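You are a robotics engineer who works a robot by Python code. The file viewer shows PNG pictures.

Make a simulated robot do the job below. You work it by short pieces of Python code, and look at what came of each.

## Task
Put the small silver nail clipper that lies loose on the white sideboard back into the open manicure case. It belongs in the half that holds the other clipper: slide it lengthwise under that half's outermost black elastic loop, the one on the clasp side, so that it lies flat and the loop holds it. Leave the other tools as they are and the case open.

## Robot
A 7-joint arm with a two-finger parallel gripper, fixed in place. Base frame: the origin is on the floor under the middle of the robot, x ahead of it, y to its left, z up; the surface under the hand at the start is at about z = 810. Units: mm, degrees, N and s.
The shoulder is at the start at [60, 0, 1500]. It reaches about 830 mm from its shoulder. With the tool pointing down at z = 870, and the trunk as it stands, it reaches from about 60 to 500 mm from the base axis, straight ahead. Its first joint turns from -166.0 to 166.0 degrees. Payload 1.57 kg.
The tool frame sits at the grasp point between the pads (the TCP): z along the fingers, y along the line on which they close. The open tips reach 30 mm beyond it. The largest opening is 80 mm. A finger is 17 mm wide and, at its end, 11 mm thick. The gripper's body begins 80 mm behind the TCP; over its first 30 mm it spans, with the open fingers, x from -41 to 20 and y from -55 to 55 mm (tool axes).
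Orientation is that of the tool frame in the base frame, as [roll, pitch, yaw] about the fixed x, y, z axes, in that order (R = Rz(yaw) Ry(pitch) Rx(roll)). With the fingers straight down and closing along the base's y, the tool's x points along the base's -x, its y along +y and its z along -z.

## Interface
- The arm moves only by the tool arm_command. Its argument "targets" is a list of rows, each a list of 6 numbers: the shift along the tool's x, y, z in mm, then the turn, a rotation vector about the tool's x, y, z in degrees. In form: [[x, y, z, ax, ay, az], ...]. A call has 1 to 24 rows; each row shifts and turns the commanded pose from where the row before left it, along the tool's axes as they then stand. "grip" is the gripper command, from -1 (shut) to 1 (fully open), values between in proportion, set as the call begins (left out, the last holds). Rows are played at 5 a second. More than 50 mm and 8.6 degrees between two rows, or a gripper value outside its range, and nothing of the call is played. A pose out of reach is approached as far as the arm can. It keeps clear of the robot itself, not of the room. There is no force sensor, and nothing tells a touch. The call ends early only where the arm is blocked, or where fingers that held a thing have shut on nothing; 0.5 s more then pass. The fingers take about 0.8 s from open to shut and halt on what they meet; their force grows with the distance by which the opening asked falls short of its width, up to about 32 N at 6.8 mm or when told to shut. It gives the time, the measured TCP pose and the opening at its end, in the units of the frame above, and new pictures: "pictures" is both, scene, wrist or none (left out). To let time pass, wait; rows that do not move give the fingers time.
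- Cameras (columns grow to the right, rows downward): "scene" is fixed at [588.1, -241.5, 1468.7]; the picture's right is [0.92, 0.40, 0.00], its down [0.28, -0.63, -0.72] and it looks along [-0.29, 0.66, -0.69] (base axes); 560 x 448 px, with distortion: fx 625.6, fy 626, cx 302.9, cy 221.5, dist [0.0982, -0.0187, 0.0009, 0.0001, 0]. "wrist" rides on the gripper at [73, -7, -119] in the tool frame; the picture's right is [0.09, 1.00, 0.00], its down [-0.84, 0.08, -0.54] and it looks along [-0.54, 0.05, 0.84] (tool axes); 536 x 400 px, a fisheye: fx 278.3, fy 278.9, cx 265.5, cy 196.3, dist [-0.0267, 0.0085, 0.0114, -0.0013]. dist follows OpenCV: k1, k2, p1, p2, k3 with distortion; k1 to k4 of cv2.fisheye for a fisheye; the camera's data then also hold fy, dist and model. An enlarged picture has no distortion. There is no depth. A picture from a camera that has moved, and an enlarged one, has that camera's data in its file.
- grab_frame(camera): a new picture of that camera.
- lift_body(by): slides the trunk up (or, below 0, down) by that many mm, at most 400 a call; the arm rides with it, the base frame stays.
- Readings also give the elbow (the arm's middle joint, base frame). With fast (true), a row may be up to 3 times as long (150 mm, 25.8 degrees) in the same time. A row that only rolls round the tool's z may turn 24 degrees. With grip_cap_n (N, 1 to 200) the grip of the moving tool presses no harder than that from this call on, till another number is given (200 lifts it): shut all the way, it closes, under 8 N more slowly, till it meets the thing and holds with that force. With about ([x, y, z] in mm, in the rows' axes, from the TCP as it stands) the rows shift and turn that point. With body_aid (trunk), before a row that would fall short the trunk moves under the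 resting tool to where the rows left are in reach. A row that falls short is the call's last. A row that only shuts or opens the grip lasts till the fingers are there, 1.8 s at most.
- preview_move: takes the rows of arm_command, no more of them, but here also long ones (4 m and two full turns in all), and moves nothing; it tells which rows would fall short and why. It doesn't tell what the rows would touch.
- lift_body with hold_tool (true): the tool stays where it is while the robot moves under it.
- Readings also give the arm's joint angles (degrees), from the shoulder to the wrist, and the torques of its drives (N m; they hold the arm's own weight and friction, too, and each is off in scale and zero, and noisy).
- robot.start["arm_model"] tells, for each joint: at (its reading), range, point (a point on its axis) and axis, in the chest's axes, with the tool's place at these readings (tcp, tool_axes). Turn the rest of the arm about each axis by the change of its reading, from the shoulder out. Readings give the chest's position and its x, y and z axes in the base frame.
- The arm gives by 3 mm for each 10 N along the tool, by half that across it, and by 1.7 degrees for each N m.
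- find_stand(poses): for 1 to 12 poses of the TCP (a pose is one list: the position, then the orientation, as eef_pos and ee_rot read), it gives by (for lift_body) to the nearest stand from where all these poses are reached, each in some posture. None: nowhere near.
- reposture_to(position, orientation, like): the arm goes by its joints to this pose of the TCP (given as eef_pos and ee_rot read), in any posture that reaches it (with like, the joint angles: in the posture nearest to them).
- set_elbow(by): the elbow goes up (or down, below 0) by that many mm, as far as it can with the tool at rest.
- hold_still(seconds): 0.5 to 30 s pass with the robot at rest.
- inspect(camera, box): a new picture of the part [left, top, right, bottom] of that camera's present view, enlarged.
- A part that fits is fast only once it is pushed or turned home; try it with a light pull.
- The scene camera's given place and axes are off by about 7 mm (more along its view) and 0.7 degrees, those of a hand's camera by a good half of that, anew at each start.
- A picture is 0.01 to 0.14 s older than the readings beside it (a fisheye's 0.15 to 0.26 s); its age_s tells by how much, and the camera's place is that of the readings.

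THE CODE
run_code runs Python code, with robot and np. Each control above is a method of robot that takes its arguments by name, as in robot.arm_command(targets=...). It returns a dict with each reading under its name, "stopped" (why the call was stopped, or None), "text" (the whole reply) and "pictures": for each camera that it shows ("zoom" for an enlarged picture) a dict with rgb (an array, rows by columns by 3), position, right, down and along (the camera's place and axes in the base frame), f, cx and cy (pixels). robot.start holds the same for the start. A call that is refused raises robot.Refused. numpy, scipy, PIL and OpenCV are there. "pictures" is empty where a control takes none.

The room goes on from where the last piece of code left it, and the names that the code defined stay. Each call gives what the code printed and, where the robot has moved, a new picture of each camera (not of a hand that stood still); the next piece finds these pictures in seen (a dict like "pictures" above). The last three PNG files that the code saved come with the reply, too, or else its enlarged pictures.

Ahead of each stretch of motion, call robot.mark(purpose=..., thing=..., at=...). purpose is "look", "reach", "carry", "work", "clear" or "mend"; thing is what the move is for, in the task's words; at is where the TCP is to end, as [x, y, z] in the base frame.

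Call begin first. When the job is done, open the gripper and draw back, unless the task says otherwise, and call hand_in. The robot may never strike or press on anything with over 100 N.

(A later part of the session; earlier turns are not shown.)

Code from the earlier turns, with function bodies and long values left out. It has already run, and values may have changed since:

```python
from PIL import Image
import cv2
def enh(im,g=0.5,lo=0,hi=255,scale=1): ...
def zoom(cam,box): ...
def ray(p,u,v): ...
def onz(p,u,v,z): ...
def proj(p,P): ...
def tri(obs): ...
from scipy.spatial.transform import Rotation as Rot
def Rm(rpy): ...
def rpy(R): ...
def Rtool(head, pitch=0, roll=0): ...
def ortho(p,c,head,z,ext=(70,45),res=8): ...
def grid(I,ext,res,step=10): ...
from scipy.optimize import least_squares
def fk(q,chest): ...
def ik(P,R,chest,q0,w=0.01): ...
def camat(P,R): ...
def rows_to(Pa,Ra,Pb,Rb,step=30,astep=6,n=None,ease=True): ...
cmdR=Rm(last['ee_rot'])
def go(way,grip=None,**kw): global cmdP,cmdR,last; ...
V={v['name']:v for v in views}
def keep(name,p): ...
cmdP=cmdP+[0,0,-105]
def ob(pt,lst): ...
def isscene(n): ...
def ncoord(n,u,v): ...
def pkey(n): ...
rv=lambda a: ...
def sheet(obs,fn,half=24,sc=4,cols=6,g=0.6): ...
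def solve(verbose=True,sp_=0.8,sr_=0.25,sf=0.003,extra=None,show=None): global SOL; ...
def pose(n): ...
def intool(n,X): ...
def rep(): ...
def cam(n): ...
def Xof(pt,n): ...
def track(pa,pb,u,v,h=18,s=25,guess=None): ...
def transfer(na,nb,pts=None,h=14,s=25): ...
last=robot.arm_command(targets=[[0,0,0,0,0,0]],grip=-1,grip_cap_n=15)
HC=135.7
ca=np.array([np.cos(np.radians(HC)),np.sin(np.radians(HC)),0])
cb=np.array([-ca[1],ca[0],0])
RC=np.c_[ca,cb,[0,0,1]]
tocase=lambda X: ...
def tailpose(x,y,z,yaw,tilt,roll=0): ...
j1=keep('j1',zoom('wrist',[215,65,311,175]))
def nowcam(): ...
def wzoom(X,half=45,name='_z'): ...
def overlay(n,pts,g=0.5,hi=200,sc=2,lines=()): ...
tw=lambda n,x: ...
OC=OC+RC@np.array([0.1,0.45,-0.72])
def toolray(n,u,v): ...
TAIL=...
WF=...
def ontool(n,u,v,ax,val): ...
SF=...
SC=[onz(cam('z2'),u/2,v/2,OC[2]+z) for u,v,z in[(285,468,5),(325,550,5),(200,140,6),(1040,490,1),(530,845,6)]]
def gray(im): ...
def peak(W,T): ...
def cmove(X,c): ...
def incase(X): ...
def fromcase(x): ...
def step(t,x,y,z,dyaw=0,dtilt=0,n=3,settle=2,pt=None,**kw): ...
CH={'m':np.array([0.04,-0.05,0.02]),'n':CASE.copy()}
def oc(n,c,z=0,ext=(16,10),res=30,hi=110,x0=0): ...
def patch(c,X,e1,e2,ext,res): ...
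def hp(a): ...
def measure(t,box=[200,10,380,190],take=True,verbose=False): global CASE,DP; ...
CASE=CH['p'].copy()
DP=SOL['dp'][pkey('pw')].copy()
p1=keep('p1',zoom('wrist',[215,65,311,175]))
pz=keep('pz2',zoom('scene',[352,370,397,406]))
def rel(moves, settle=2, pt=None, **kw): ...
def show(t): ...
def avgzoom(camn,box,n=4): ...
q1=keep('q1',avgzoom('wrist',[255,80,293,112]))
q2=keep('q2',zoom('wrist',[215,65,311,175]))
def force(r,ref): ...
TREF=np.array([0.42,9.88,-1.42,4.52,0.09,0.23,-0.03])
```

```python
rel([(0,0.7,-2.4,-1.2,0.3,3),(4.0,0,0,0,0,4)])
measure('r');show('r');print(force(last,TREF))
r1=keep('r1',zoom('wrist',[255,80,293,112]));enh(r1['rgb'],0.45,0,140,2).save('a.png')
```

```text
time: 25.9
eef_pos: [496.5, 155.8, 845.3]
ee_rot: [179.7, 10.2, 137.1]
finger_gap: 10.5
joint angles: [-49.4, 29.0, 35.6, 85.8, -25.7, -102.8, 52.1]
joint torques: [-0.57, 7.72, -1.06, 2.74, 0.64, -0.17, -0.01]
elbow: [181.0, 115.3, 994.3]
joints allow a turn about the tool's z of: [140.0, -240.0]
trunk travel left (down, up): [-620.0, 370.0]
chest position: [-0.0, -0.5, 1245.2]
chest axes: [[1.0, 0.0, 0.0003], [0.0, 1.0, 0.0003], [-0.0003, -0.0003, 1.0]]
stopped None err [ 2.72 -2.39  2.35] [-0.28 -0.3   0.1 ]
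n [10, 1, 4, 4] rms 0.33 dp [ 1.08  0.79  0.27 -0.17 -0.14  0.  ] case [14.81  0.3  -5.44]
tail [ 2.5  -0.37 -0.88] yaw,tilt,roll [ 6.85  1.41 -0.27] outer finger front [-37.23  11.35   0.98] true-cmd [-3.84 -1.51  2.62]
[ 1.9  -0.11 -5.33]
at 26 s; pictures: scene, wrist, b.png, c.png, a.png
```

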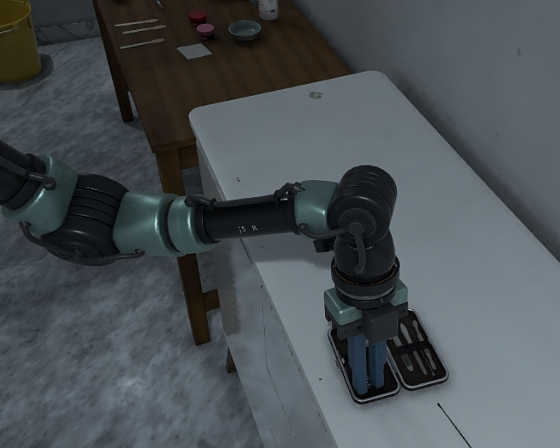

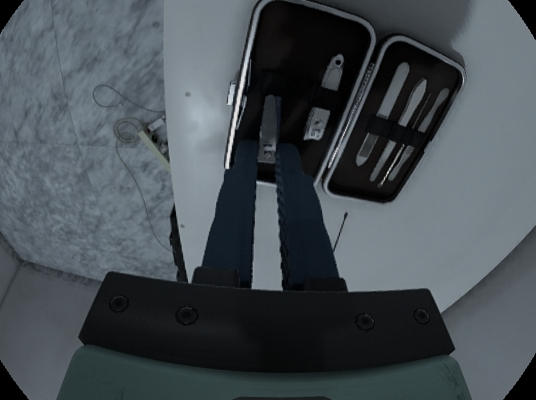

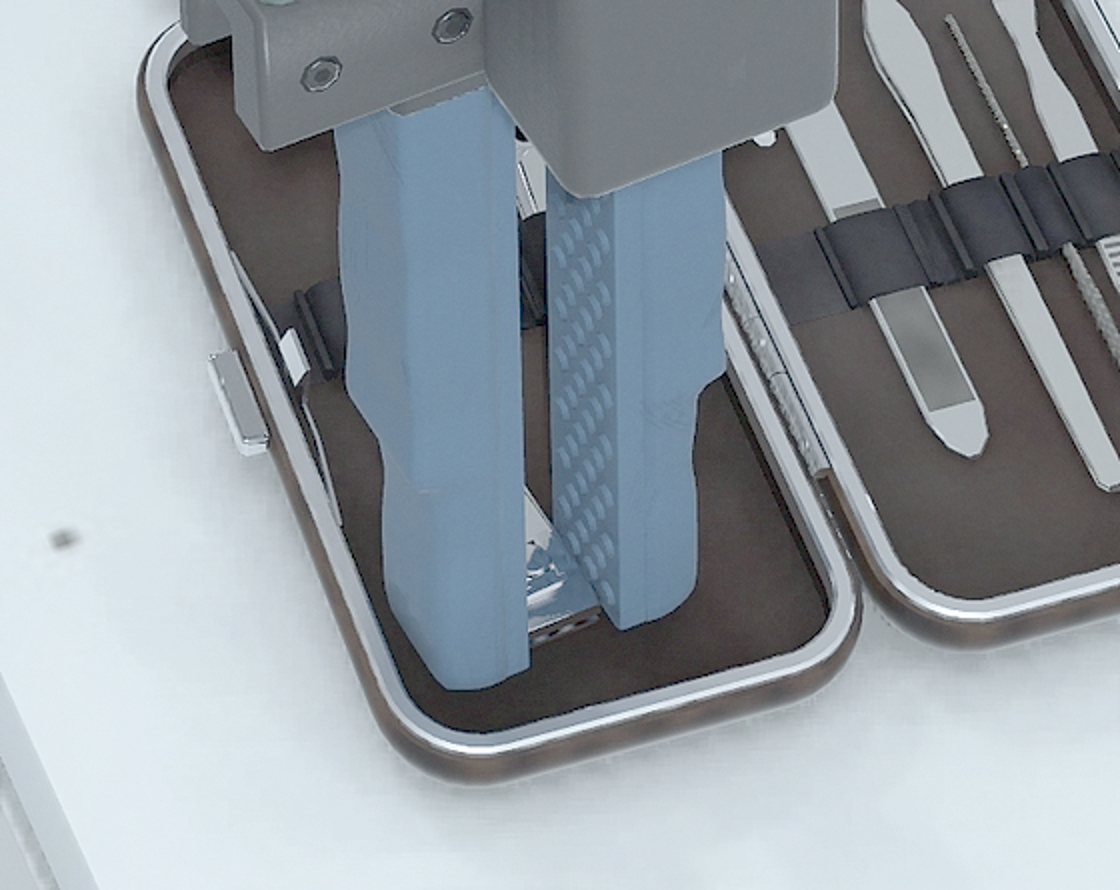

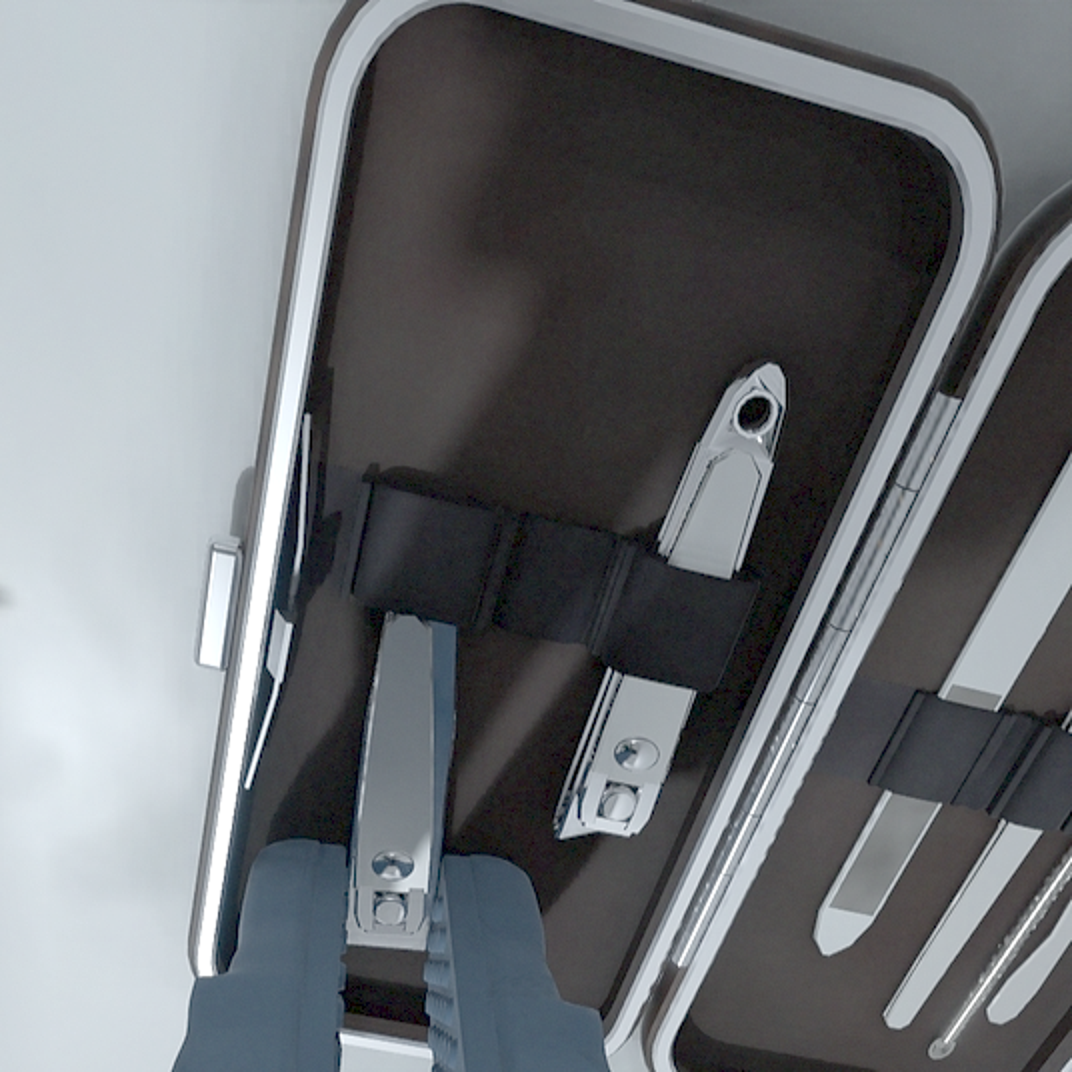

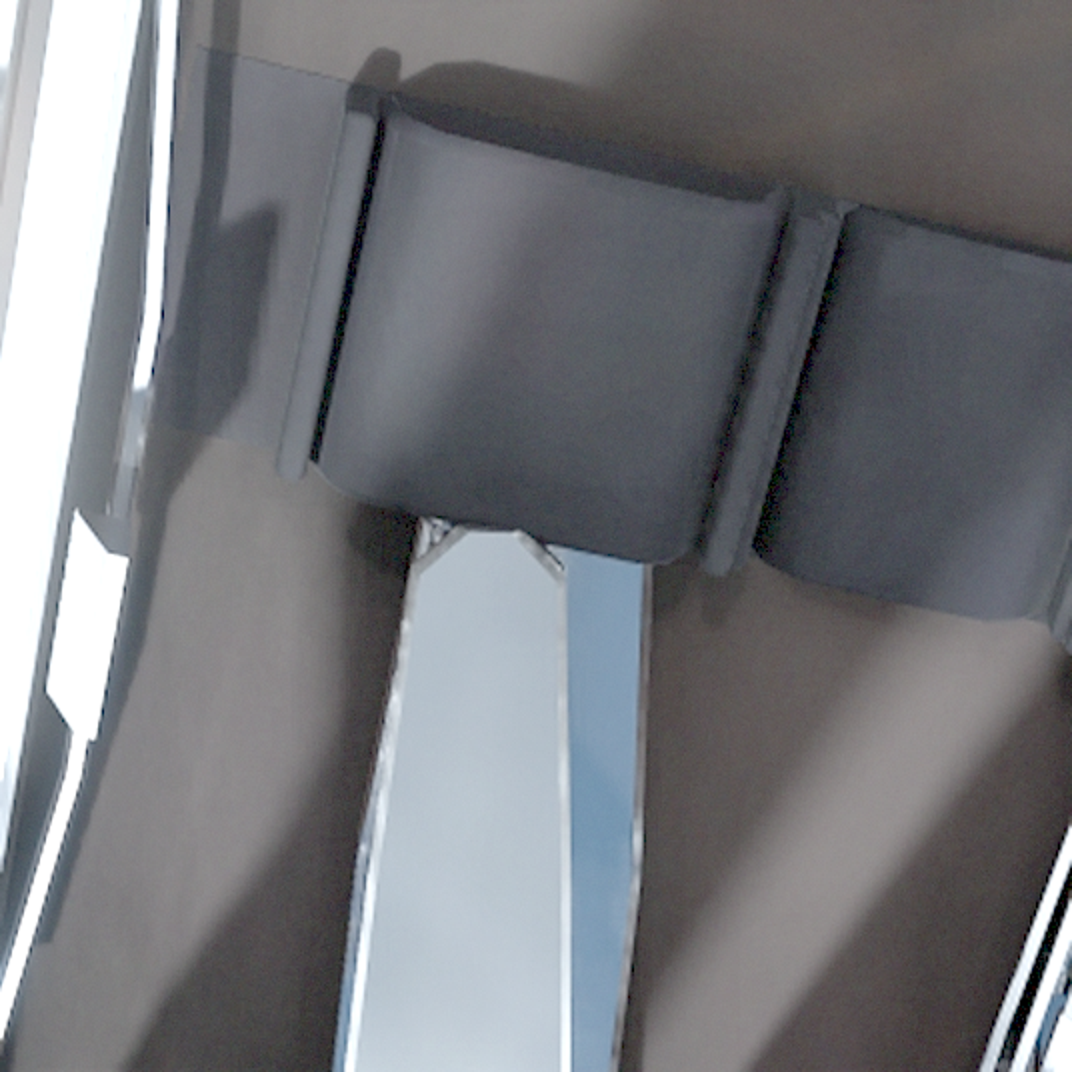

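```python
keep('r2',zoom('wrist',[215,65,311,175]))
def lift(n,c):
    im=ortho(cam(n),cmove(OC,c),HC+c[2],OC[2],(16,10),30).astype(float).mean(2);xs=np.arange(im.shape[1])/30-16
    def edge(y0,y1,x0,x1,sg):
        pr=im[int((10-y1)*30):int((10-y0)*30)].mean(0);g=np.gradient(cv2.GaussianBlur(pr[None],(0,0),2)[0]);m=(xs>x0)&(xs<x1);return round(float(xs[m][(sg*g[m]).argmax()]),2)
    print(n,'shadow',edge(2,3.3,6.8,12,1),'post sh',edge(6.5,7.2,6.8,9,1),'far',edge(1.5,3.5,3,6,-1),'near',edge(-4,-3,-10,-6,-1),'near l',edge(3.3,4.0,-10,-6,-1))
for n in ['ml','nl','ol','pl','p1','ql','q1','q2','rl','r1','r2']:lift(n,CH[n[0]])
Image.fromarray(np.hstack([oc(n,CH[n[0]],z=2.8,ext=(4,9),res=45,hi=110,x0=-6) for n in('pl','q1','r1')])).save('a.png')
o1=wzoom(fromcase([15,-27.6,2]),22,'r3');enh(o1['rgb'],0.6,0,200,2).save('b.png')
o2=keep('r4',zoom('scene',[385,335,425,367]));enh(o2['rgb'],0.45,0,140,2).save('c.png')
```

```text
ml shadow 7.6 post sh 7.33 far 5.3 near -9.5 near l -6.97
nl shadow 7.83 post sh 7.4 far 5.2 near -8.47 near l -7.13
ol shadow 7.9 post sh 7.37 far 5.17 near -7.17 near l -9.6
pl shadow 7.83 post sh 7.43 far 5.37 near -6.93 near l -9.47
p1 shadow 7.83 post sh 7.43 far 5.37 near -6.93 near l -9.4
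ql shadow 7.97 post sh 7.43 far 5.27 near -7.07 near l -9.53
q1 shadow 7.97 post sh 7.43 far 5.27 near -7.07 near l -9.6
q2 shadow 8.0 post sh 7.43 far 5.27 near -7.07 near l -9.77
rl shadow 7.77 post sh 7.47 far 5.37 near -6.93 near l -6.43
r1 shadow 7.77 post sh 7.47 far 5.37 near -6.93 near l -9.03
r2 shadow 7.8 post sh 7.47 far 5.4 near -6.9 near l -9.43
at 26 s; pictures: a.png, b.png, c.png
```

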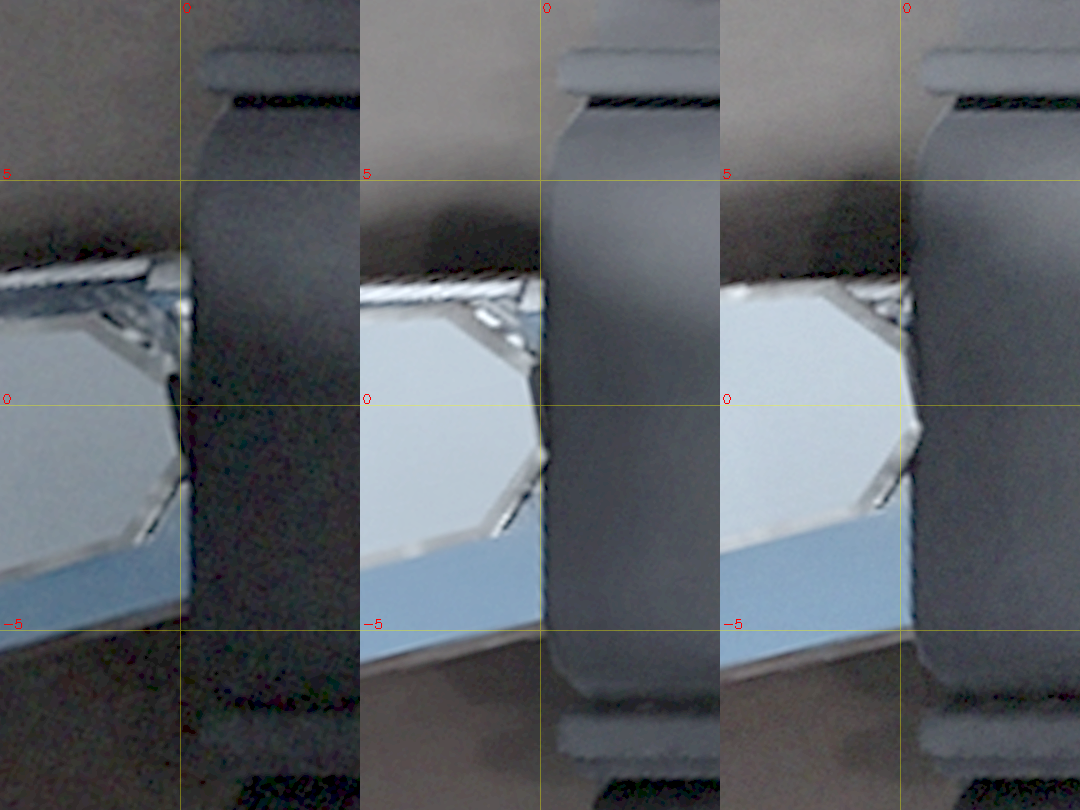

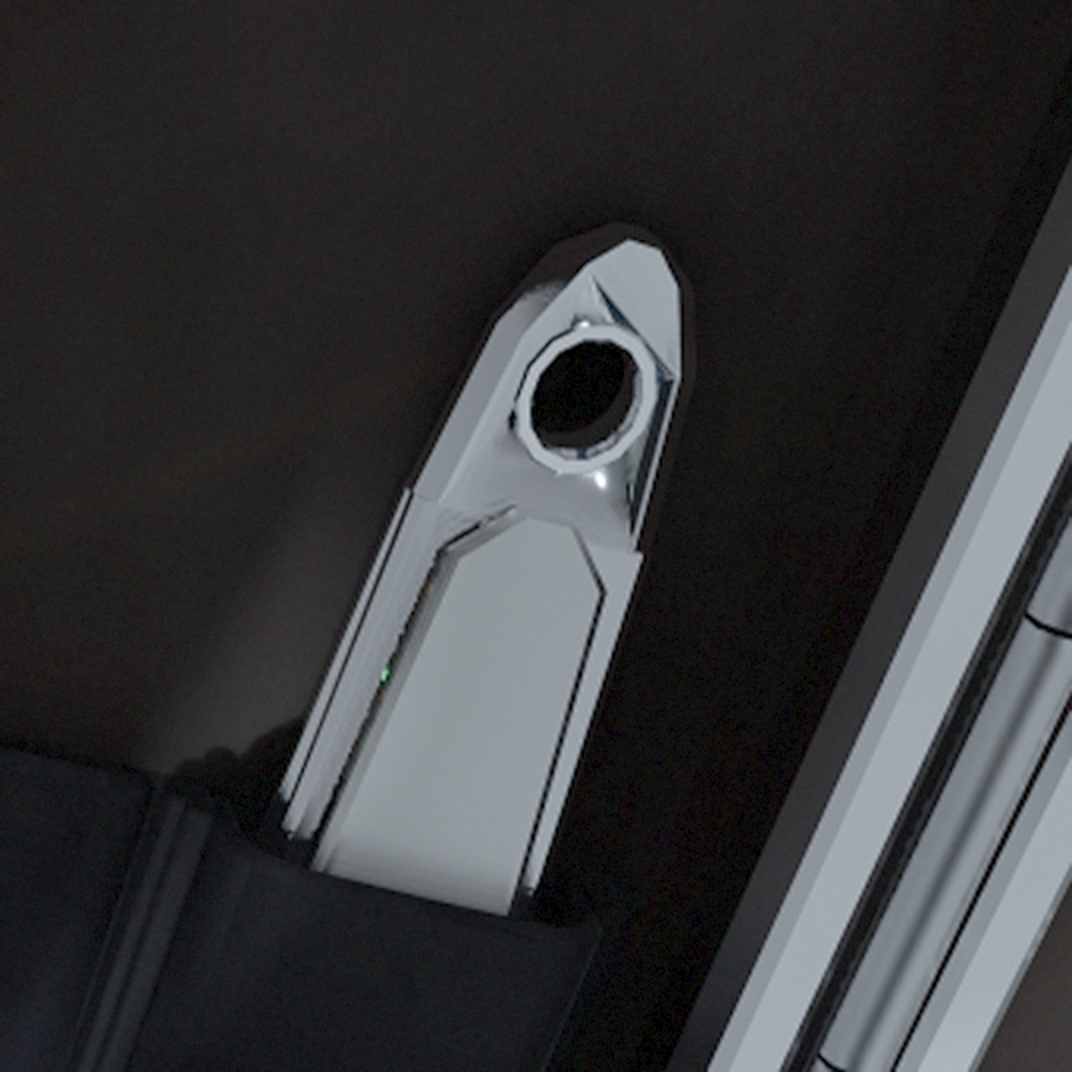

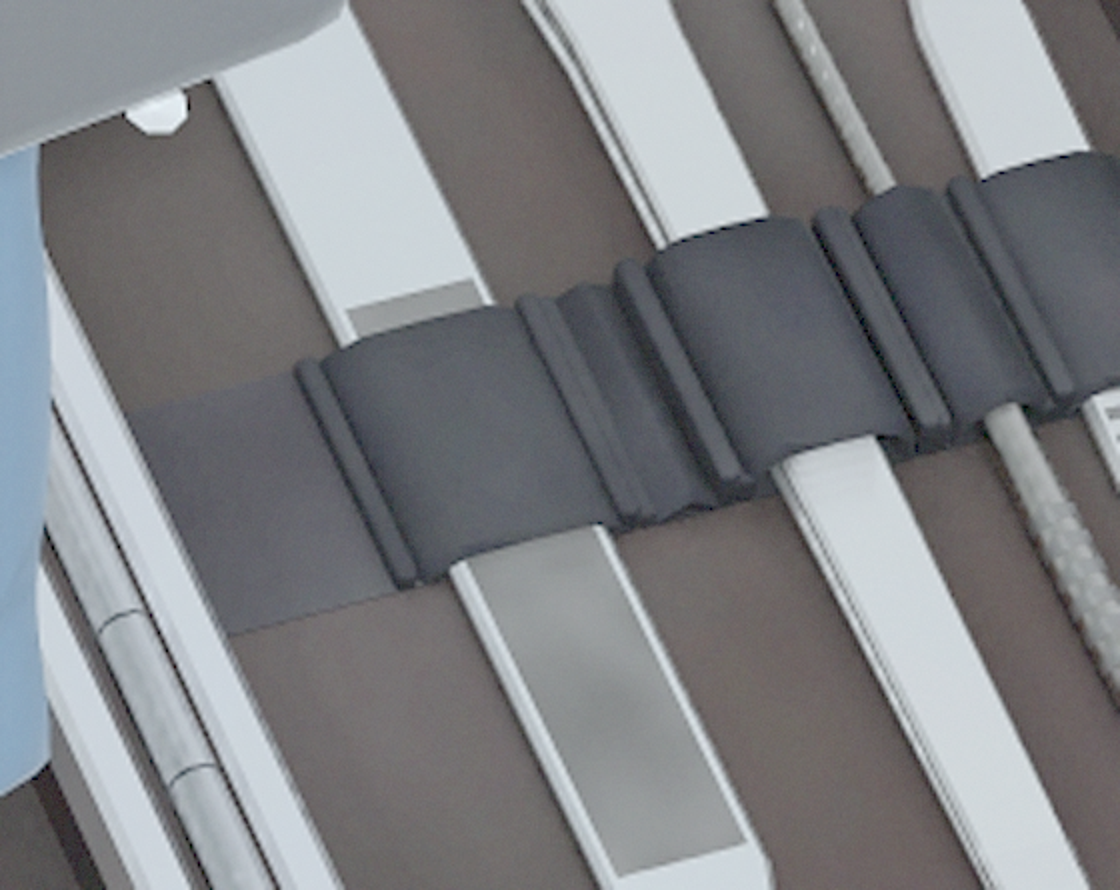

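```python
robot.mark(purpose='mend',thing='small silver nail clipper',at=[float(a) for a in np.array(last['eef_pos'])-2*rv([0,0,CASE[2]])@ca])
rel([(-4.0,0,0,0,0,3)])
measure('s');print(force(last,TREF))
s1=keep('s1',zoom('wrist',[255,80,293,112]));enh(s1['rgb'],0.45,0,140,2).save('a.png');lift('s1',CASE)
```

```text
time: 27.0
eef_pos: [497.0, 155.4, 845.3]
ee_rot: [179.7, 9.9, 137.3]
finger_gap: 10.5
joint angles: [-49.1, 29.2, 35.6, 85.6, -25.5, -103.0, 51.7]
joint torques: [1.36, 7.77, -0.36, 3.14, -0.06, 0.27, -0.05]
elbow: [184.8, 115.0, 996.8]
joints allow a turn about the tool's z of: [140.0, -240.0]
trunk travel left (down, up): [-620.0, 370.0]
chest position: [-0.3, -0.2, 1245.2]
chest axes: [[1.0, 0.0, 0.0006], [0.0, 1.0, 0.0], [-0.0006, 0.0, 1.0]]
stopped None err [0.63 0.26 2.35] [-0.32  0.   -0.1 ]
n [10, 1, 4, 4] rms 0.3 dp [ 0.93  0.96  0.17 -0.12 -0.07 -0.02] case [14.9   0.24 -5.51]
tail [ 2.21 -0.26 -0.71] yaw,tilt,roll [ 7.1   1.03 -0.26] outer finger front [-37.58  11.28   0.9 ] true-cmd [-0.26 -1.96  2.52]
[-1.43  0.2  -5.3 ]
s1 shadow 7.93 post sh 7.43 far 5.3 near -7.0 near l -9.47
at 27 s; pictures: scene, wrist, a.png
```

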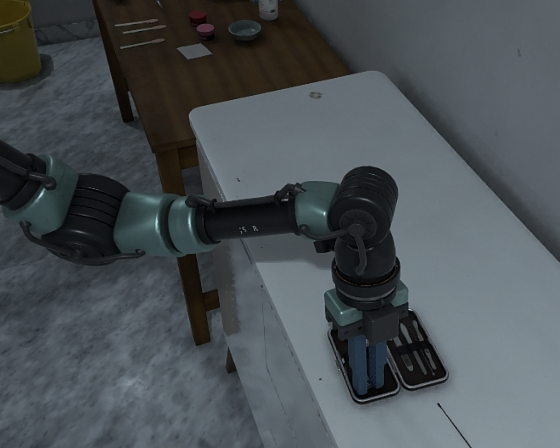

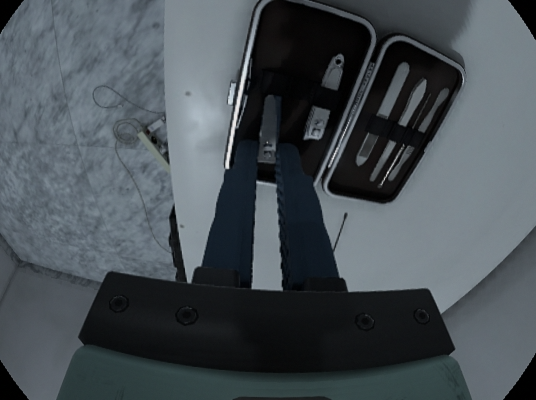

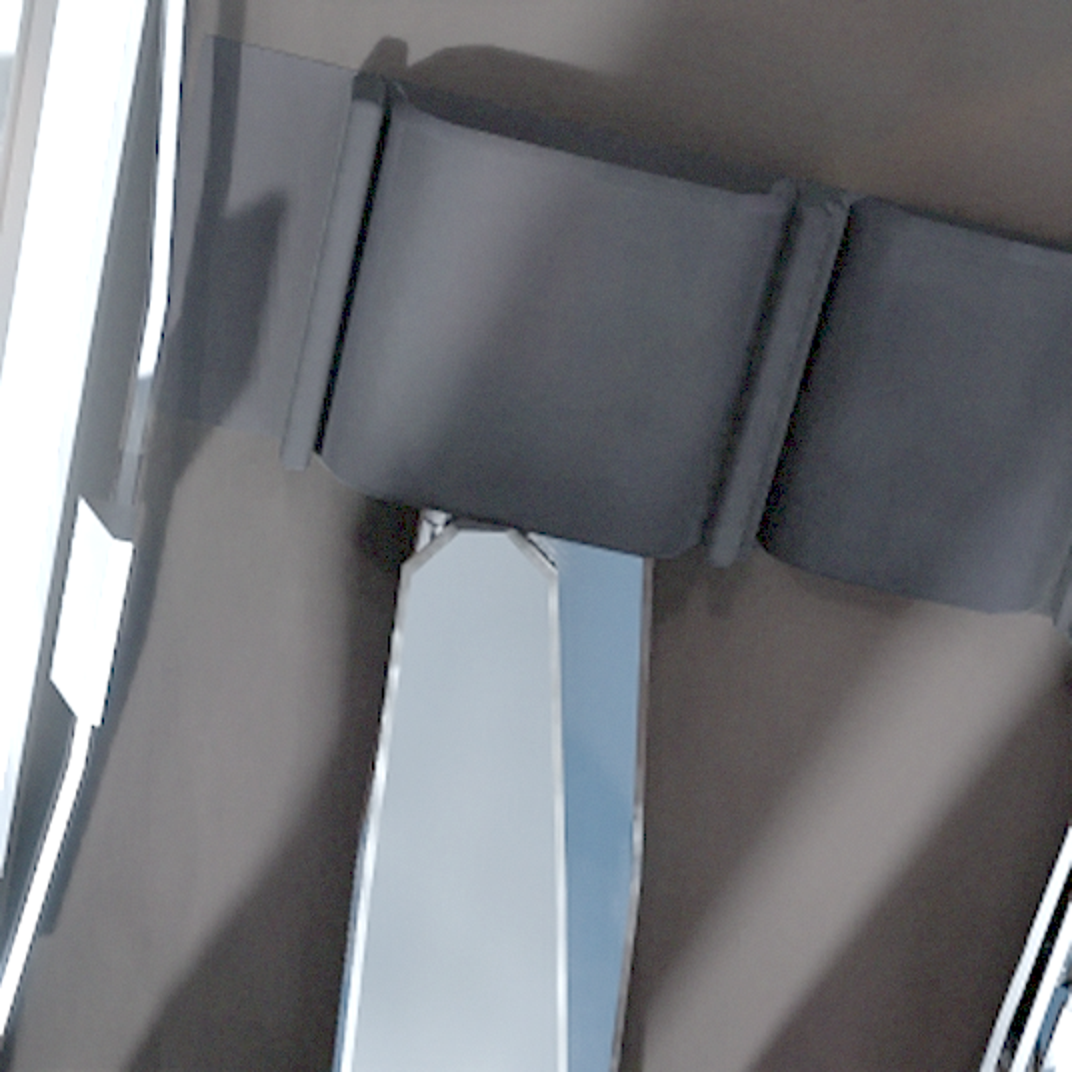

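```python
rel([(-2.2,0.3,0,0,0,2)])
measure('t');print(force(last,TREF))
t1=keep('t1',zoom('wrist',[255,80,293,112]));enh(t1['rgb'],0.45,0,140,2).save('a.png');lift('t1',CASE)
```

```text
time: 27.9
eef_pos: [499.4, 153.1, 845.9]
ee_rot: [179.8, 9.8, 137.3]
finger_gap: 10.5
joint angles: [-48.7, 29.3, 35.6, 85.3, -25.5, -102.9, 51.4]
joint torques: [0.88, 6.91, -0.37, 3.25, -0.01, 0.27, 0.03]
elbow: [186.1, 115.9, 995.4]
joints allow a turn about the tool's z of: [140.0, -240.0]
trunk travel left (down, up): [-620.0, 370.0]
chest position: [-0.3, -0.2, 1245.2]
chest axes: [[1.0, 0.0, 0.0006], [0.0, 1.0, 0.0], [-0.0006, 0.0, 1.0]]
stopped None err [ 1.84 -0.16  2.95] [-0.22  0.1  -0.1 ]
n [10, 1, 4, 4] rms 0.42 dp [-0.2   1.69 -0.58 -0.01  0.17 -0.14] case [14.62  0.25 -5.55]
tail [ 0.66 -0.18 -0.61] yaw,tilt,roll [ 7.03  0.68 -0.08] outer finger front [-39.11  11.43   0.82] true-cmd [-0.11 -2.24  2.37]
[-1.37  0.09 -6.18]
t1 shadow 7.7 post sh 6.8 far 5.3 near -7.0 near l -9.53
at 28 s; pictures: scene, wrist, a.png
```

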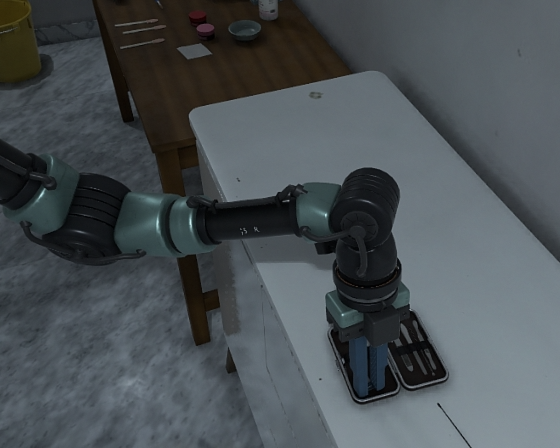

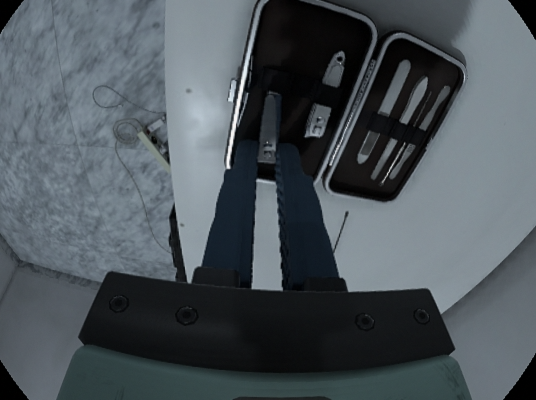

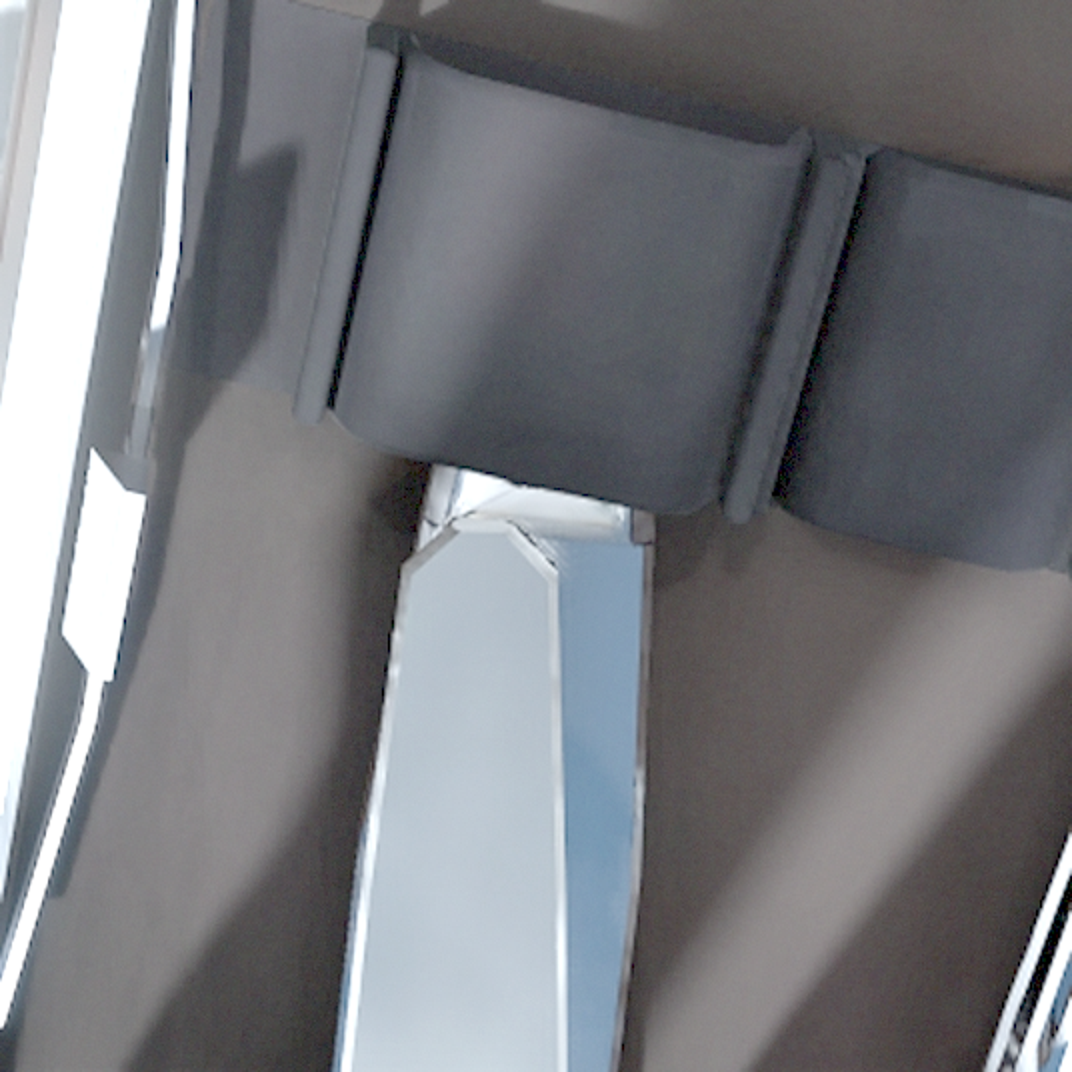

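```python
TAIL=TAIL-0.8*np.array([0.156,0,0.988]);FLAT=10.1
FREE=np.array([-2.5,-1.4,-0.8])
def clipR(yaw,tilt,roll):
    return Rtool(HC+CASE[2]+yaw,tilt,-roll)@rv([0,-FLAT,0])
def cpose(x,y,z,yaw,tilt,roll,free=None):
    R=clipR(yaw,tilt,roll);return fromcase([x,y,z])-R@TAIL-RC@(FREE if free is None else free),R
def chk(x,y,z,yaw,tilt,roll):
    P,R=cpose(x,y,z,yaw,tilt,roll,np.zeros(3));print([incase(P+R@np.array(v)) for v in([8.5,-16.3,30],[8.5,-16.3,24],[-8.5,-16.3,30],[8.5,16.3,30])])
chk(0.3,-0.5,0.4,7,6,16);chk(4,-0.1,0.4,7,6,16)
way=[cpose(0.5,-0.2,0.1,7,0.8,0)+(dict(n=2),),cpose(0.4,-0.35,0.3,7,3.8,8)+(dict(n=3,ease=False),),cpose(0.3,-0.5,0.4,7,6.2,16)+(dict(n=3,ease=False),),cpose(0.3,-0.5,0.4,7,6.2,16)+(dict(n=2),)]
print(RC.T@(way[0][0]-cmdP),np.degrees(Rot.from_matrix(cmdR.T@way[0][1]).as_rotvec()))
robot.mark(purpose='work',thing='small silver nail clipper',at=[float(a) for a in cpose(10,0,0,6,0.5,0,np.zeros(3))[0]])
go(way)
DP=np.array([1,0.7,1.2,-0.15,-0.1,0])
measure('u');print(force(last,TREF));show('u')
u1=keep('u1',zoom('wrist',[255,80,293,112]));enh(u1['rgb'],0.45,0,140,2).save('a.png');lift('u1',CASE)
```

```text
[array([-39.41,  10.8 ,   0.7 ]), array([-37.98,  12.62,   6.24]), array([-55.73,   9.62,   5.3 ]), array([-34.66, -20.19,   9.64])]
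[array([-35.71,  11.2 ,   0.7 ]), array([-34.28,  13.02,   6.24]), array([-52.03,  10.02,   5.3 ]), array([-30.96, -19.79,   9.64])]
[ 2.9  -0.84  3.95] [ 0.01 -1.    0.05]
time: 30.0
eef_pos: [490.0, 150.6, 848.1]
ee_rot: [163.6, 15.5, 134.3]
finger_gap: 10.5
joint angles: [-55.6, 13.9, 37.7, 103.5, -14.1, -92.2, 57.3]
joint torques: [0.49, 8.12, -0.85, 4.74, 0.16, 0.36, -0.07]
elbow: [126.8, 65.4, 957.9]
joints allow a turn about the tool's z of: [210.0, -230.0]
trunk travel left (down, up): [-620.0, 370.0]
chest position: [0.4, -0.2, 1245.2]
chest axes: [[1.0, 0.0, -0.0001], [0.0, 1.0, 0.0], [0.0001, 0.0, 1.0]]
stopped None err [ 1.83 -0.99 -1.49] [0.15 0.39 0.08]
n [11, 1, 1, 2] rms 0.53 dp [ 0.23 -0.48  1.05  0.05 -0.04 -0.13] case [15.03  0.07 -5.72]
tail [0.   0.62 1.02] yaw,tilt,roll [  4.17   6.49 -16.47] outer finger front [-39.9   11.84   1.27] true-cmd [-2.5  -0.39 -0.44]
[-0.67 -1.11 -2.02]
u1 shadow 7.23 post sh 7.3 far 4.5 near -8.07 near l -8.3
at 30 s; pictures: scene, wrist, b.png, c.png, a.png
```

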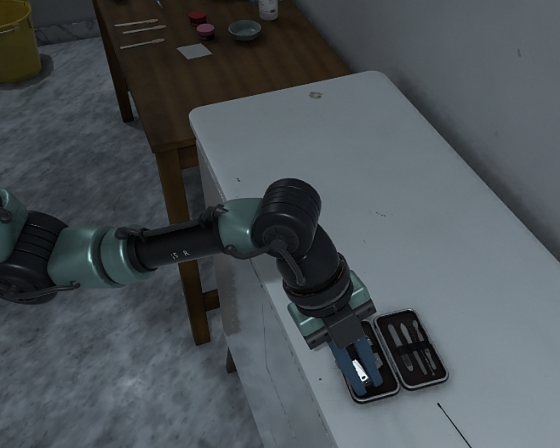

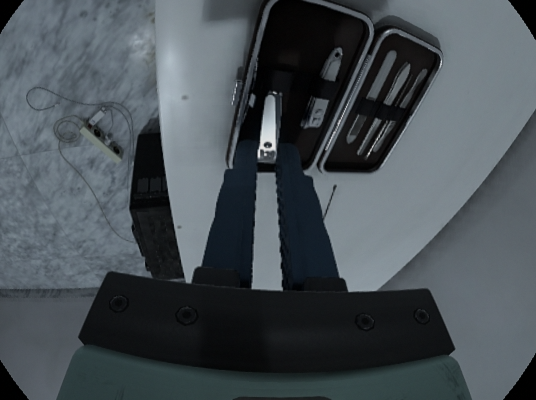

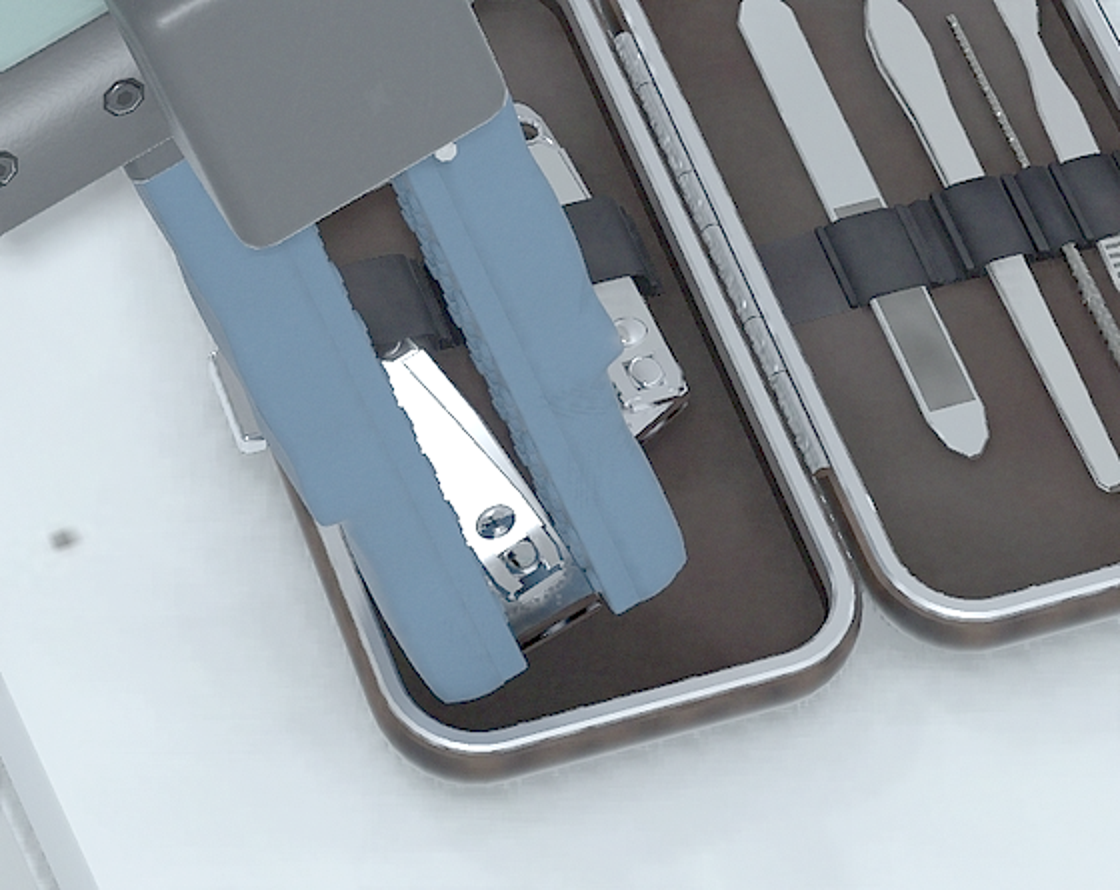

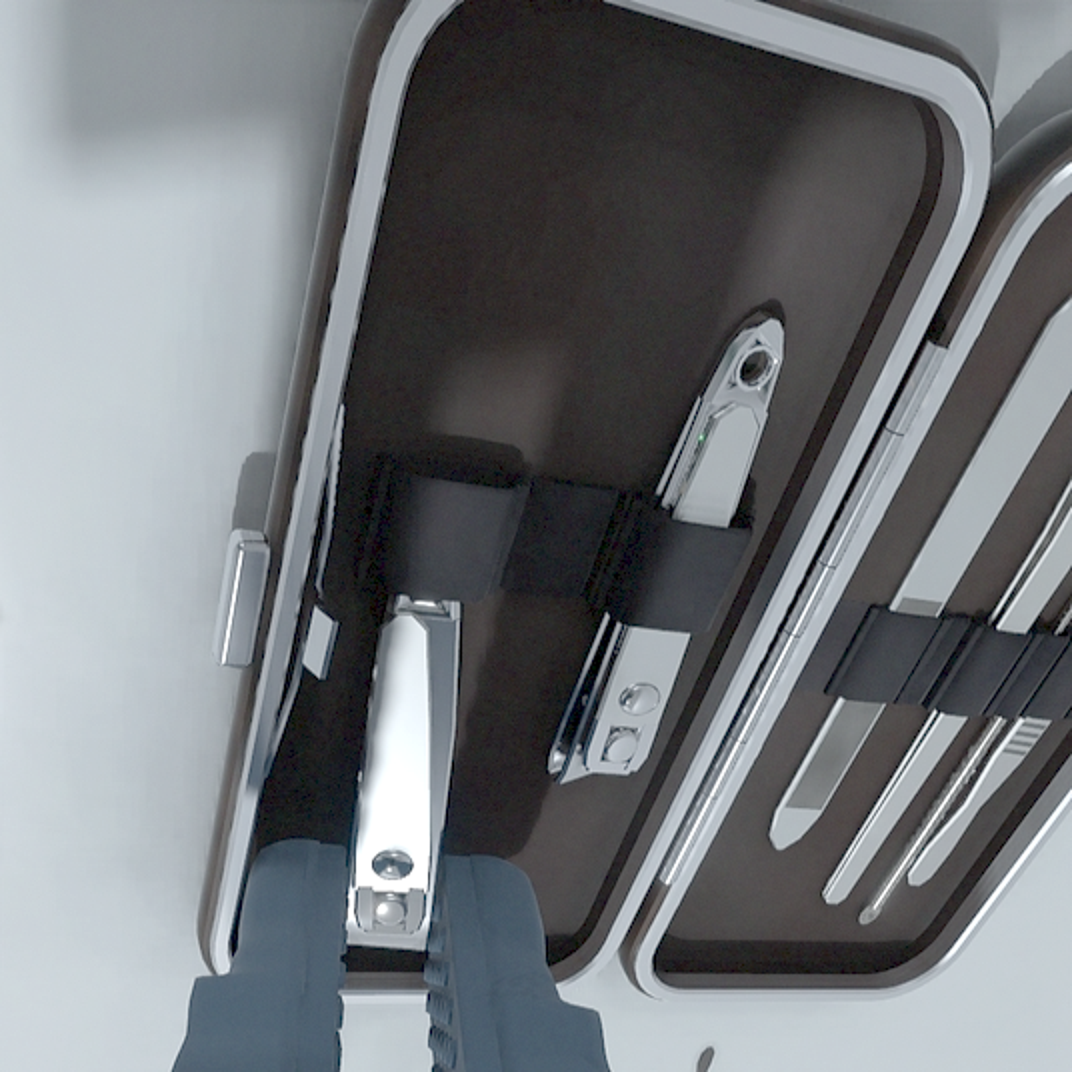

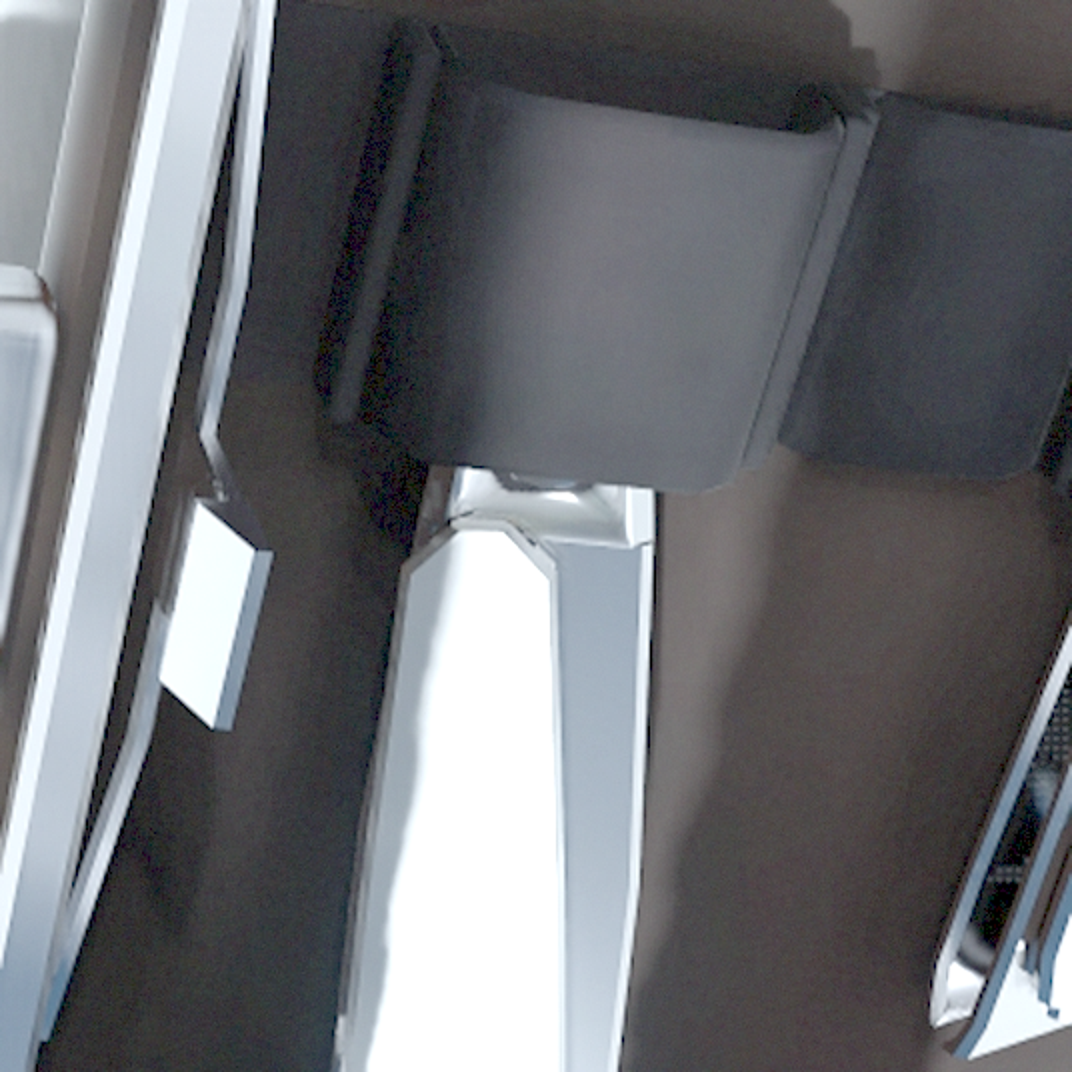

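```python
rel([(5,-0.2,-0.3,0,0,4)])
measure('v');show('v')
v1=keep('v1',zoom('wrist',[255,80,293,112]));enh(v1['rgb'],0.45,0,140,2).save('a.png');lift('v1',CASE)
```

```text
time: 31.3
eef_pos: [486.8, 154.4, 849.2]
ee_rot: [163.6, 15.5, 134.3]
finger_gap: 10.5
joint angles: [-56.2, 13.7, 37.3, 103.7, -14.3, -92.6, 58.2]
joint torques: [0.6, 7.86, -0.56, 5.12, 0.19, 0.42, -0.04]
elbow: [130.0, 69.4, 956.7]
joints allow a turn about the tool's z of: [210.0, -230.0]
trunk travel left (down, up): [-620.0, 370.0]
chest position: [0.3, -0.2, 1245.2]
chest axes: [[1.0, 0.0, 0.0], [0.0, 1.0, 0.0], [0.0, 0.0, 1.0]]
stopped None err [ 1.69 -1.15 -0.09] [0.15 0.39 0.08]
n [11, 1, 1, 2] rms 0.56 dp [ 0.58  0.75  0.65  0.05 -0.08 -0.08] case [19.61 -1.2  -8.19]
tail [0.98 0.44 1.7 ] yaw,tilt,roll [  6.68   6.52 -16.5 ] outer finger front [-39.37   9.9    1.96] true-cmd [-1.9  -1.3   0.56]
v1 shadow 7.37 post sh 6.97 far 4.27 near -8.4 near l -8.43
at 31 s; pictures: scene, wrist, b.png, c.png, a.png
```

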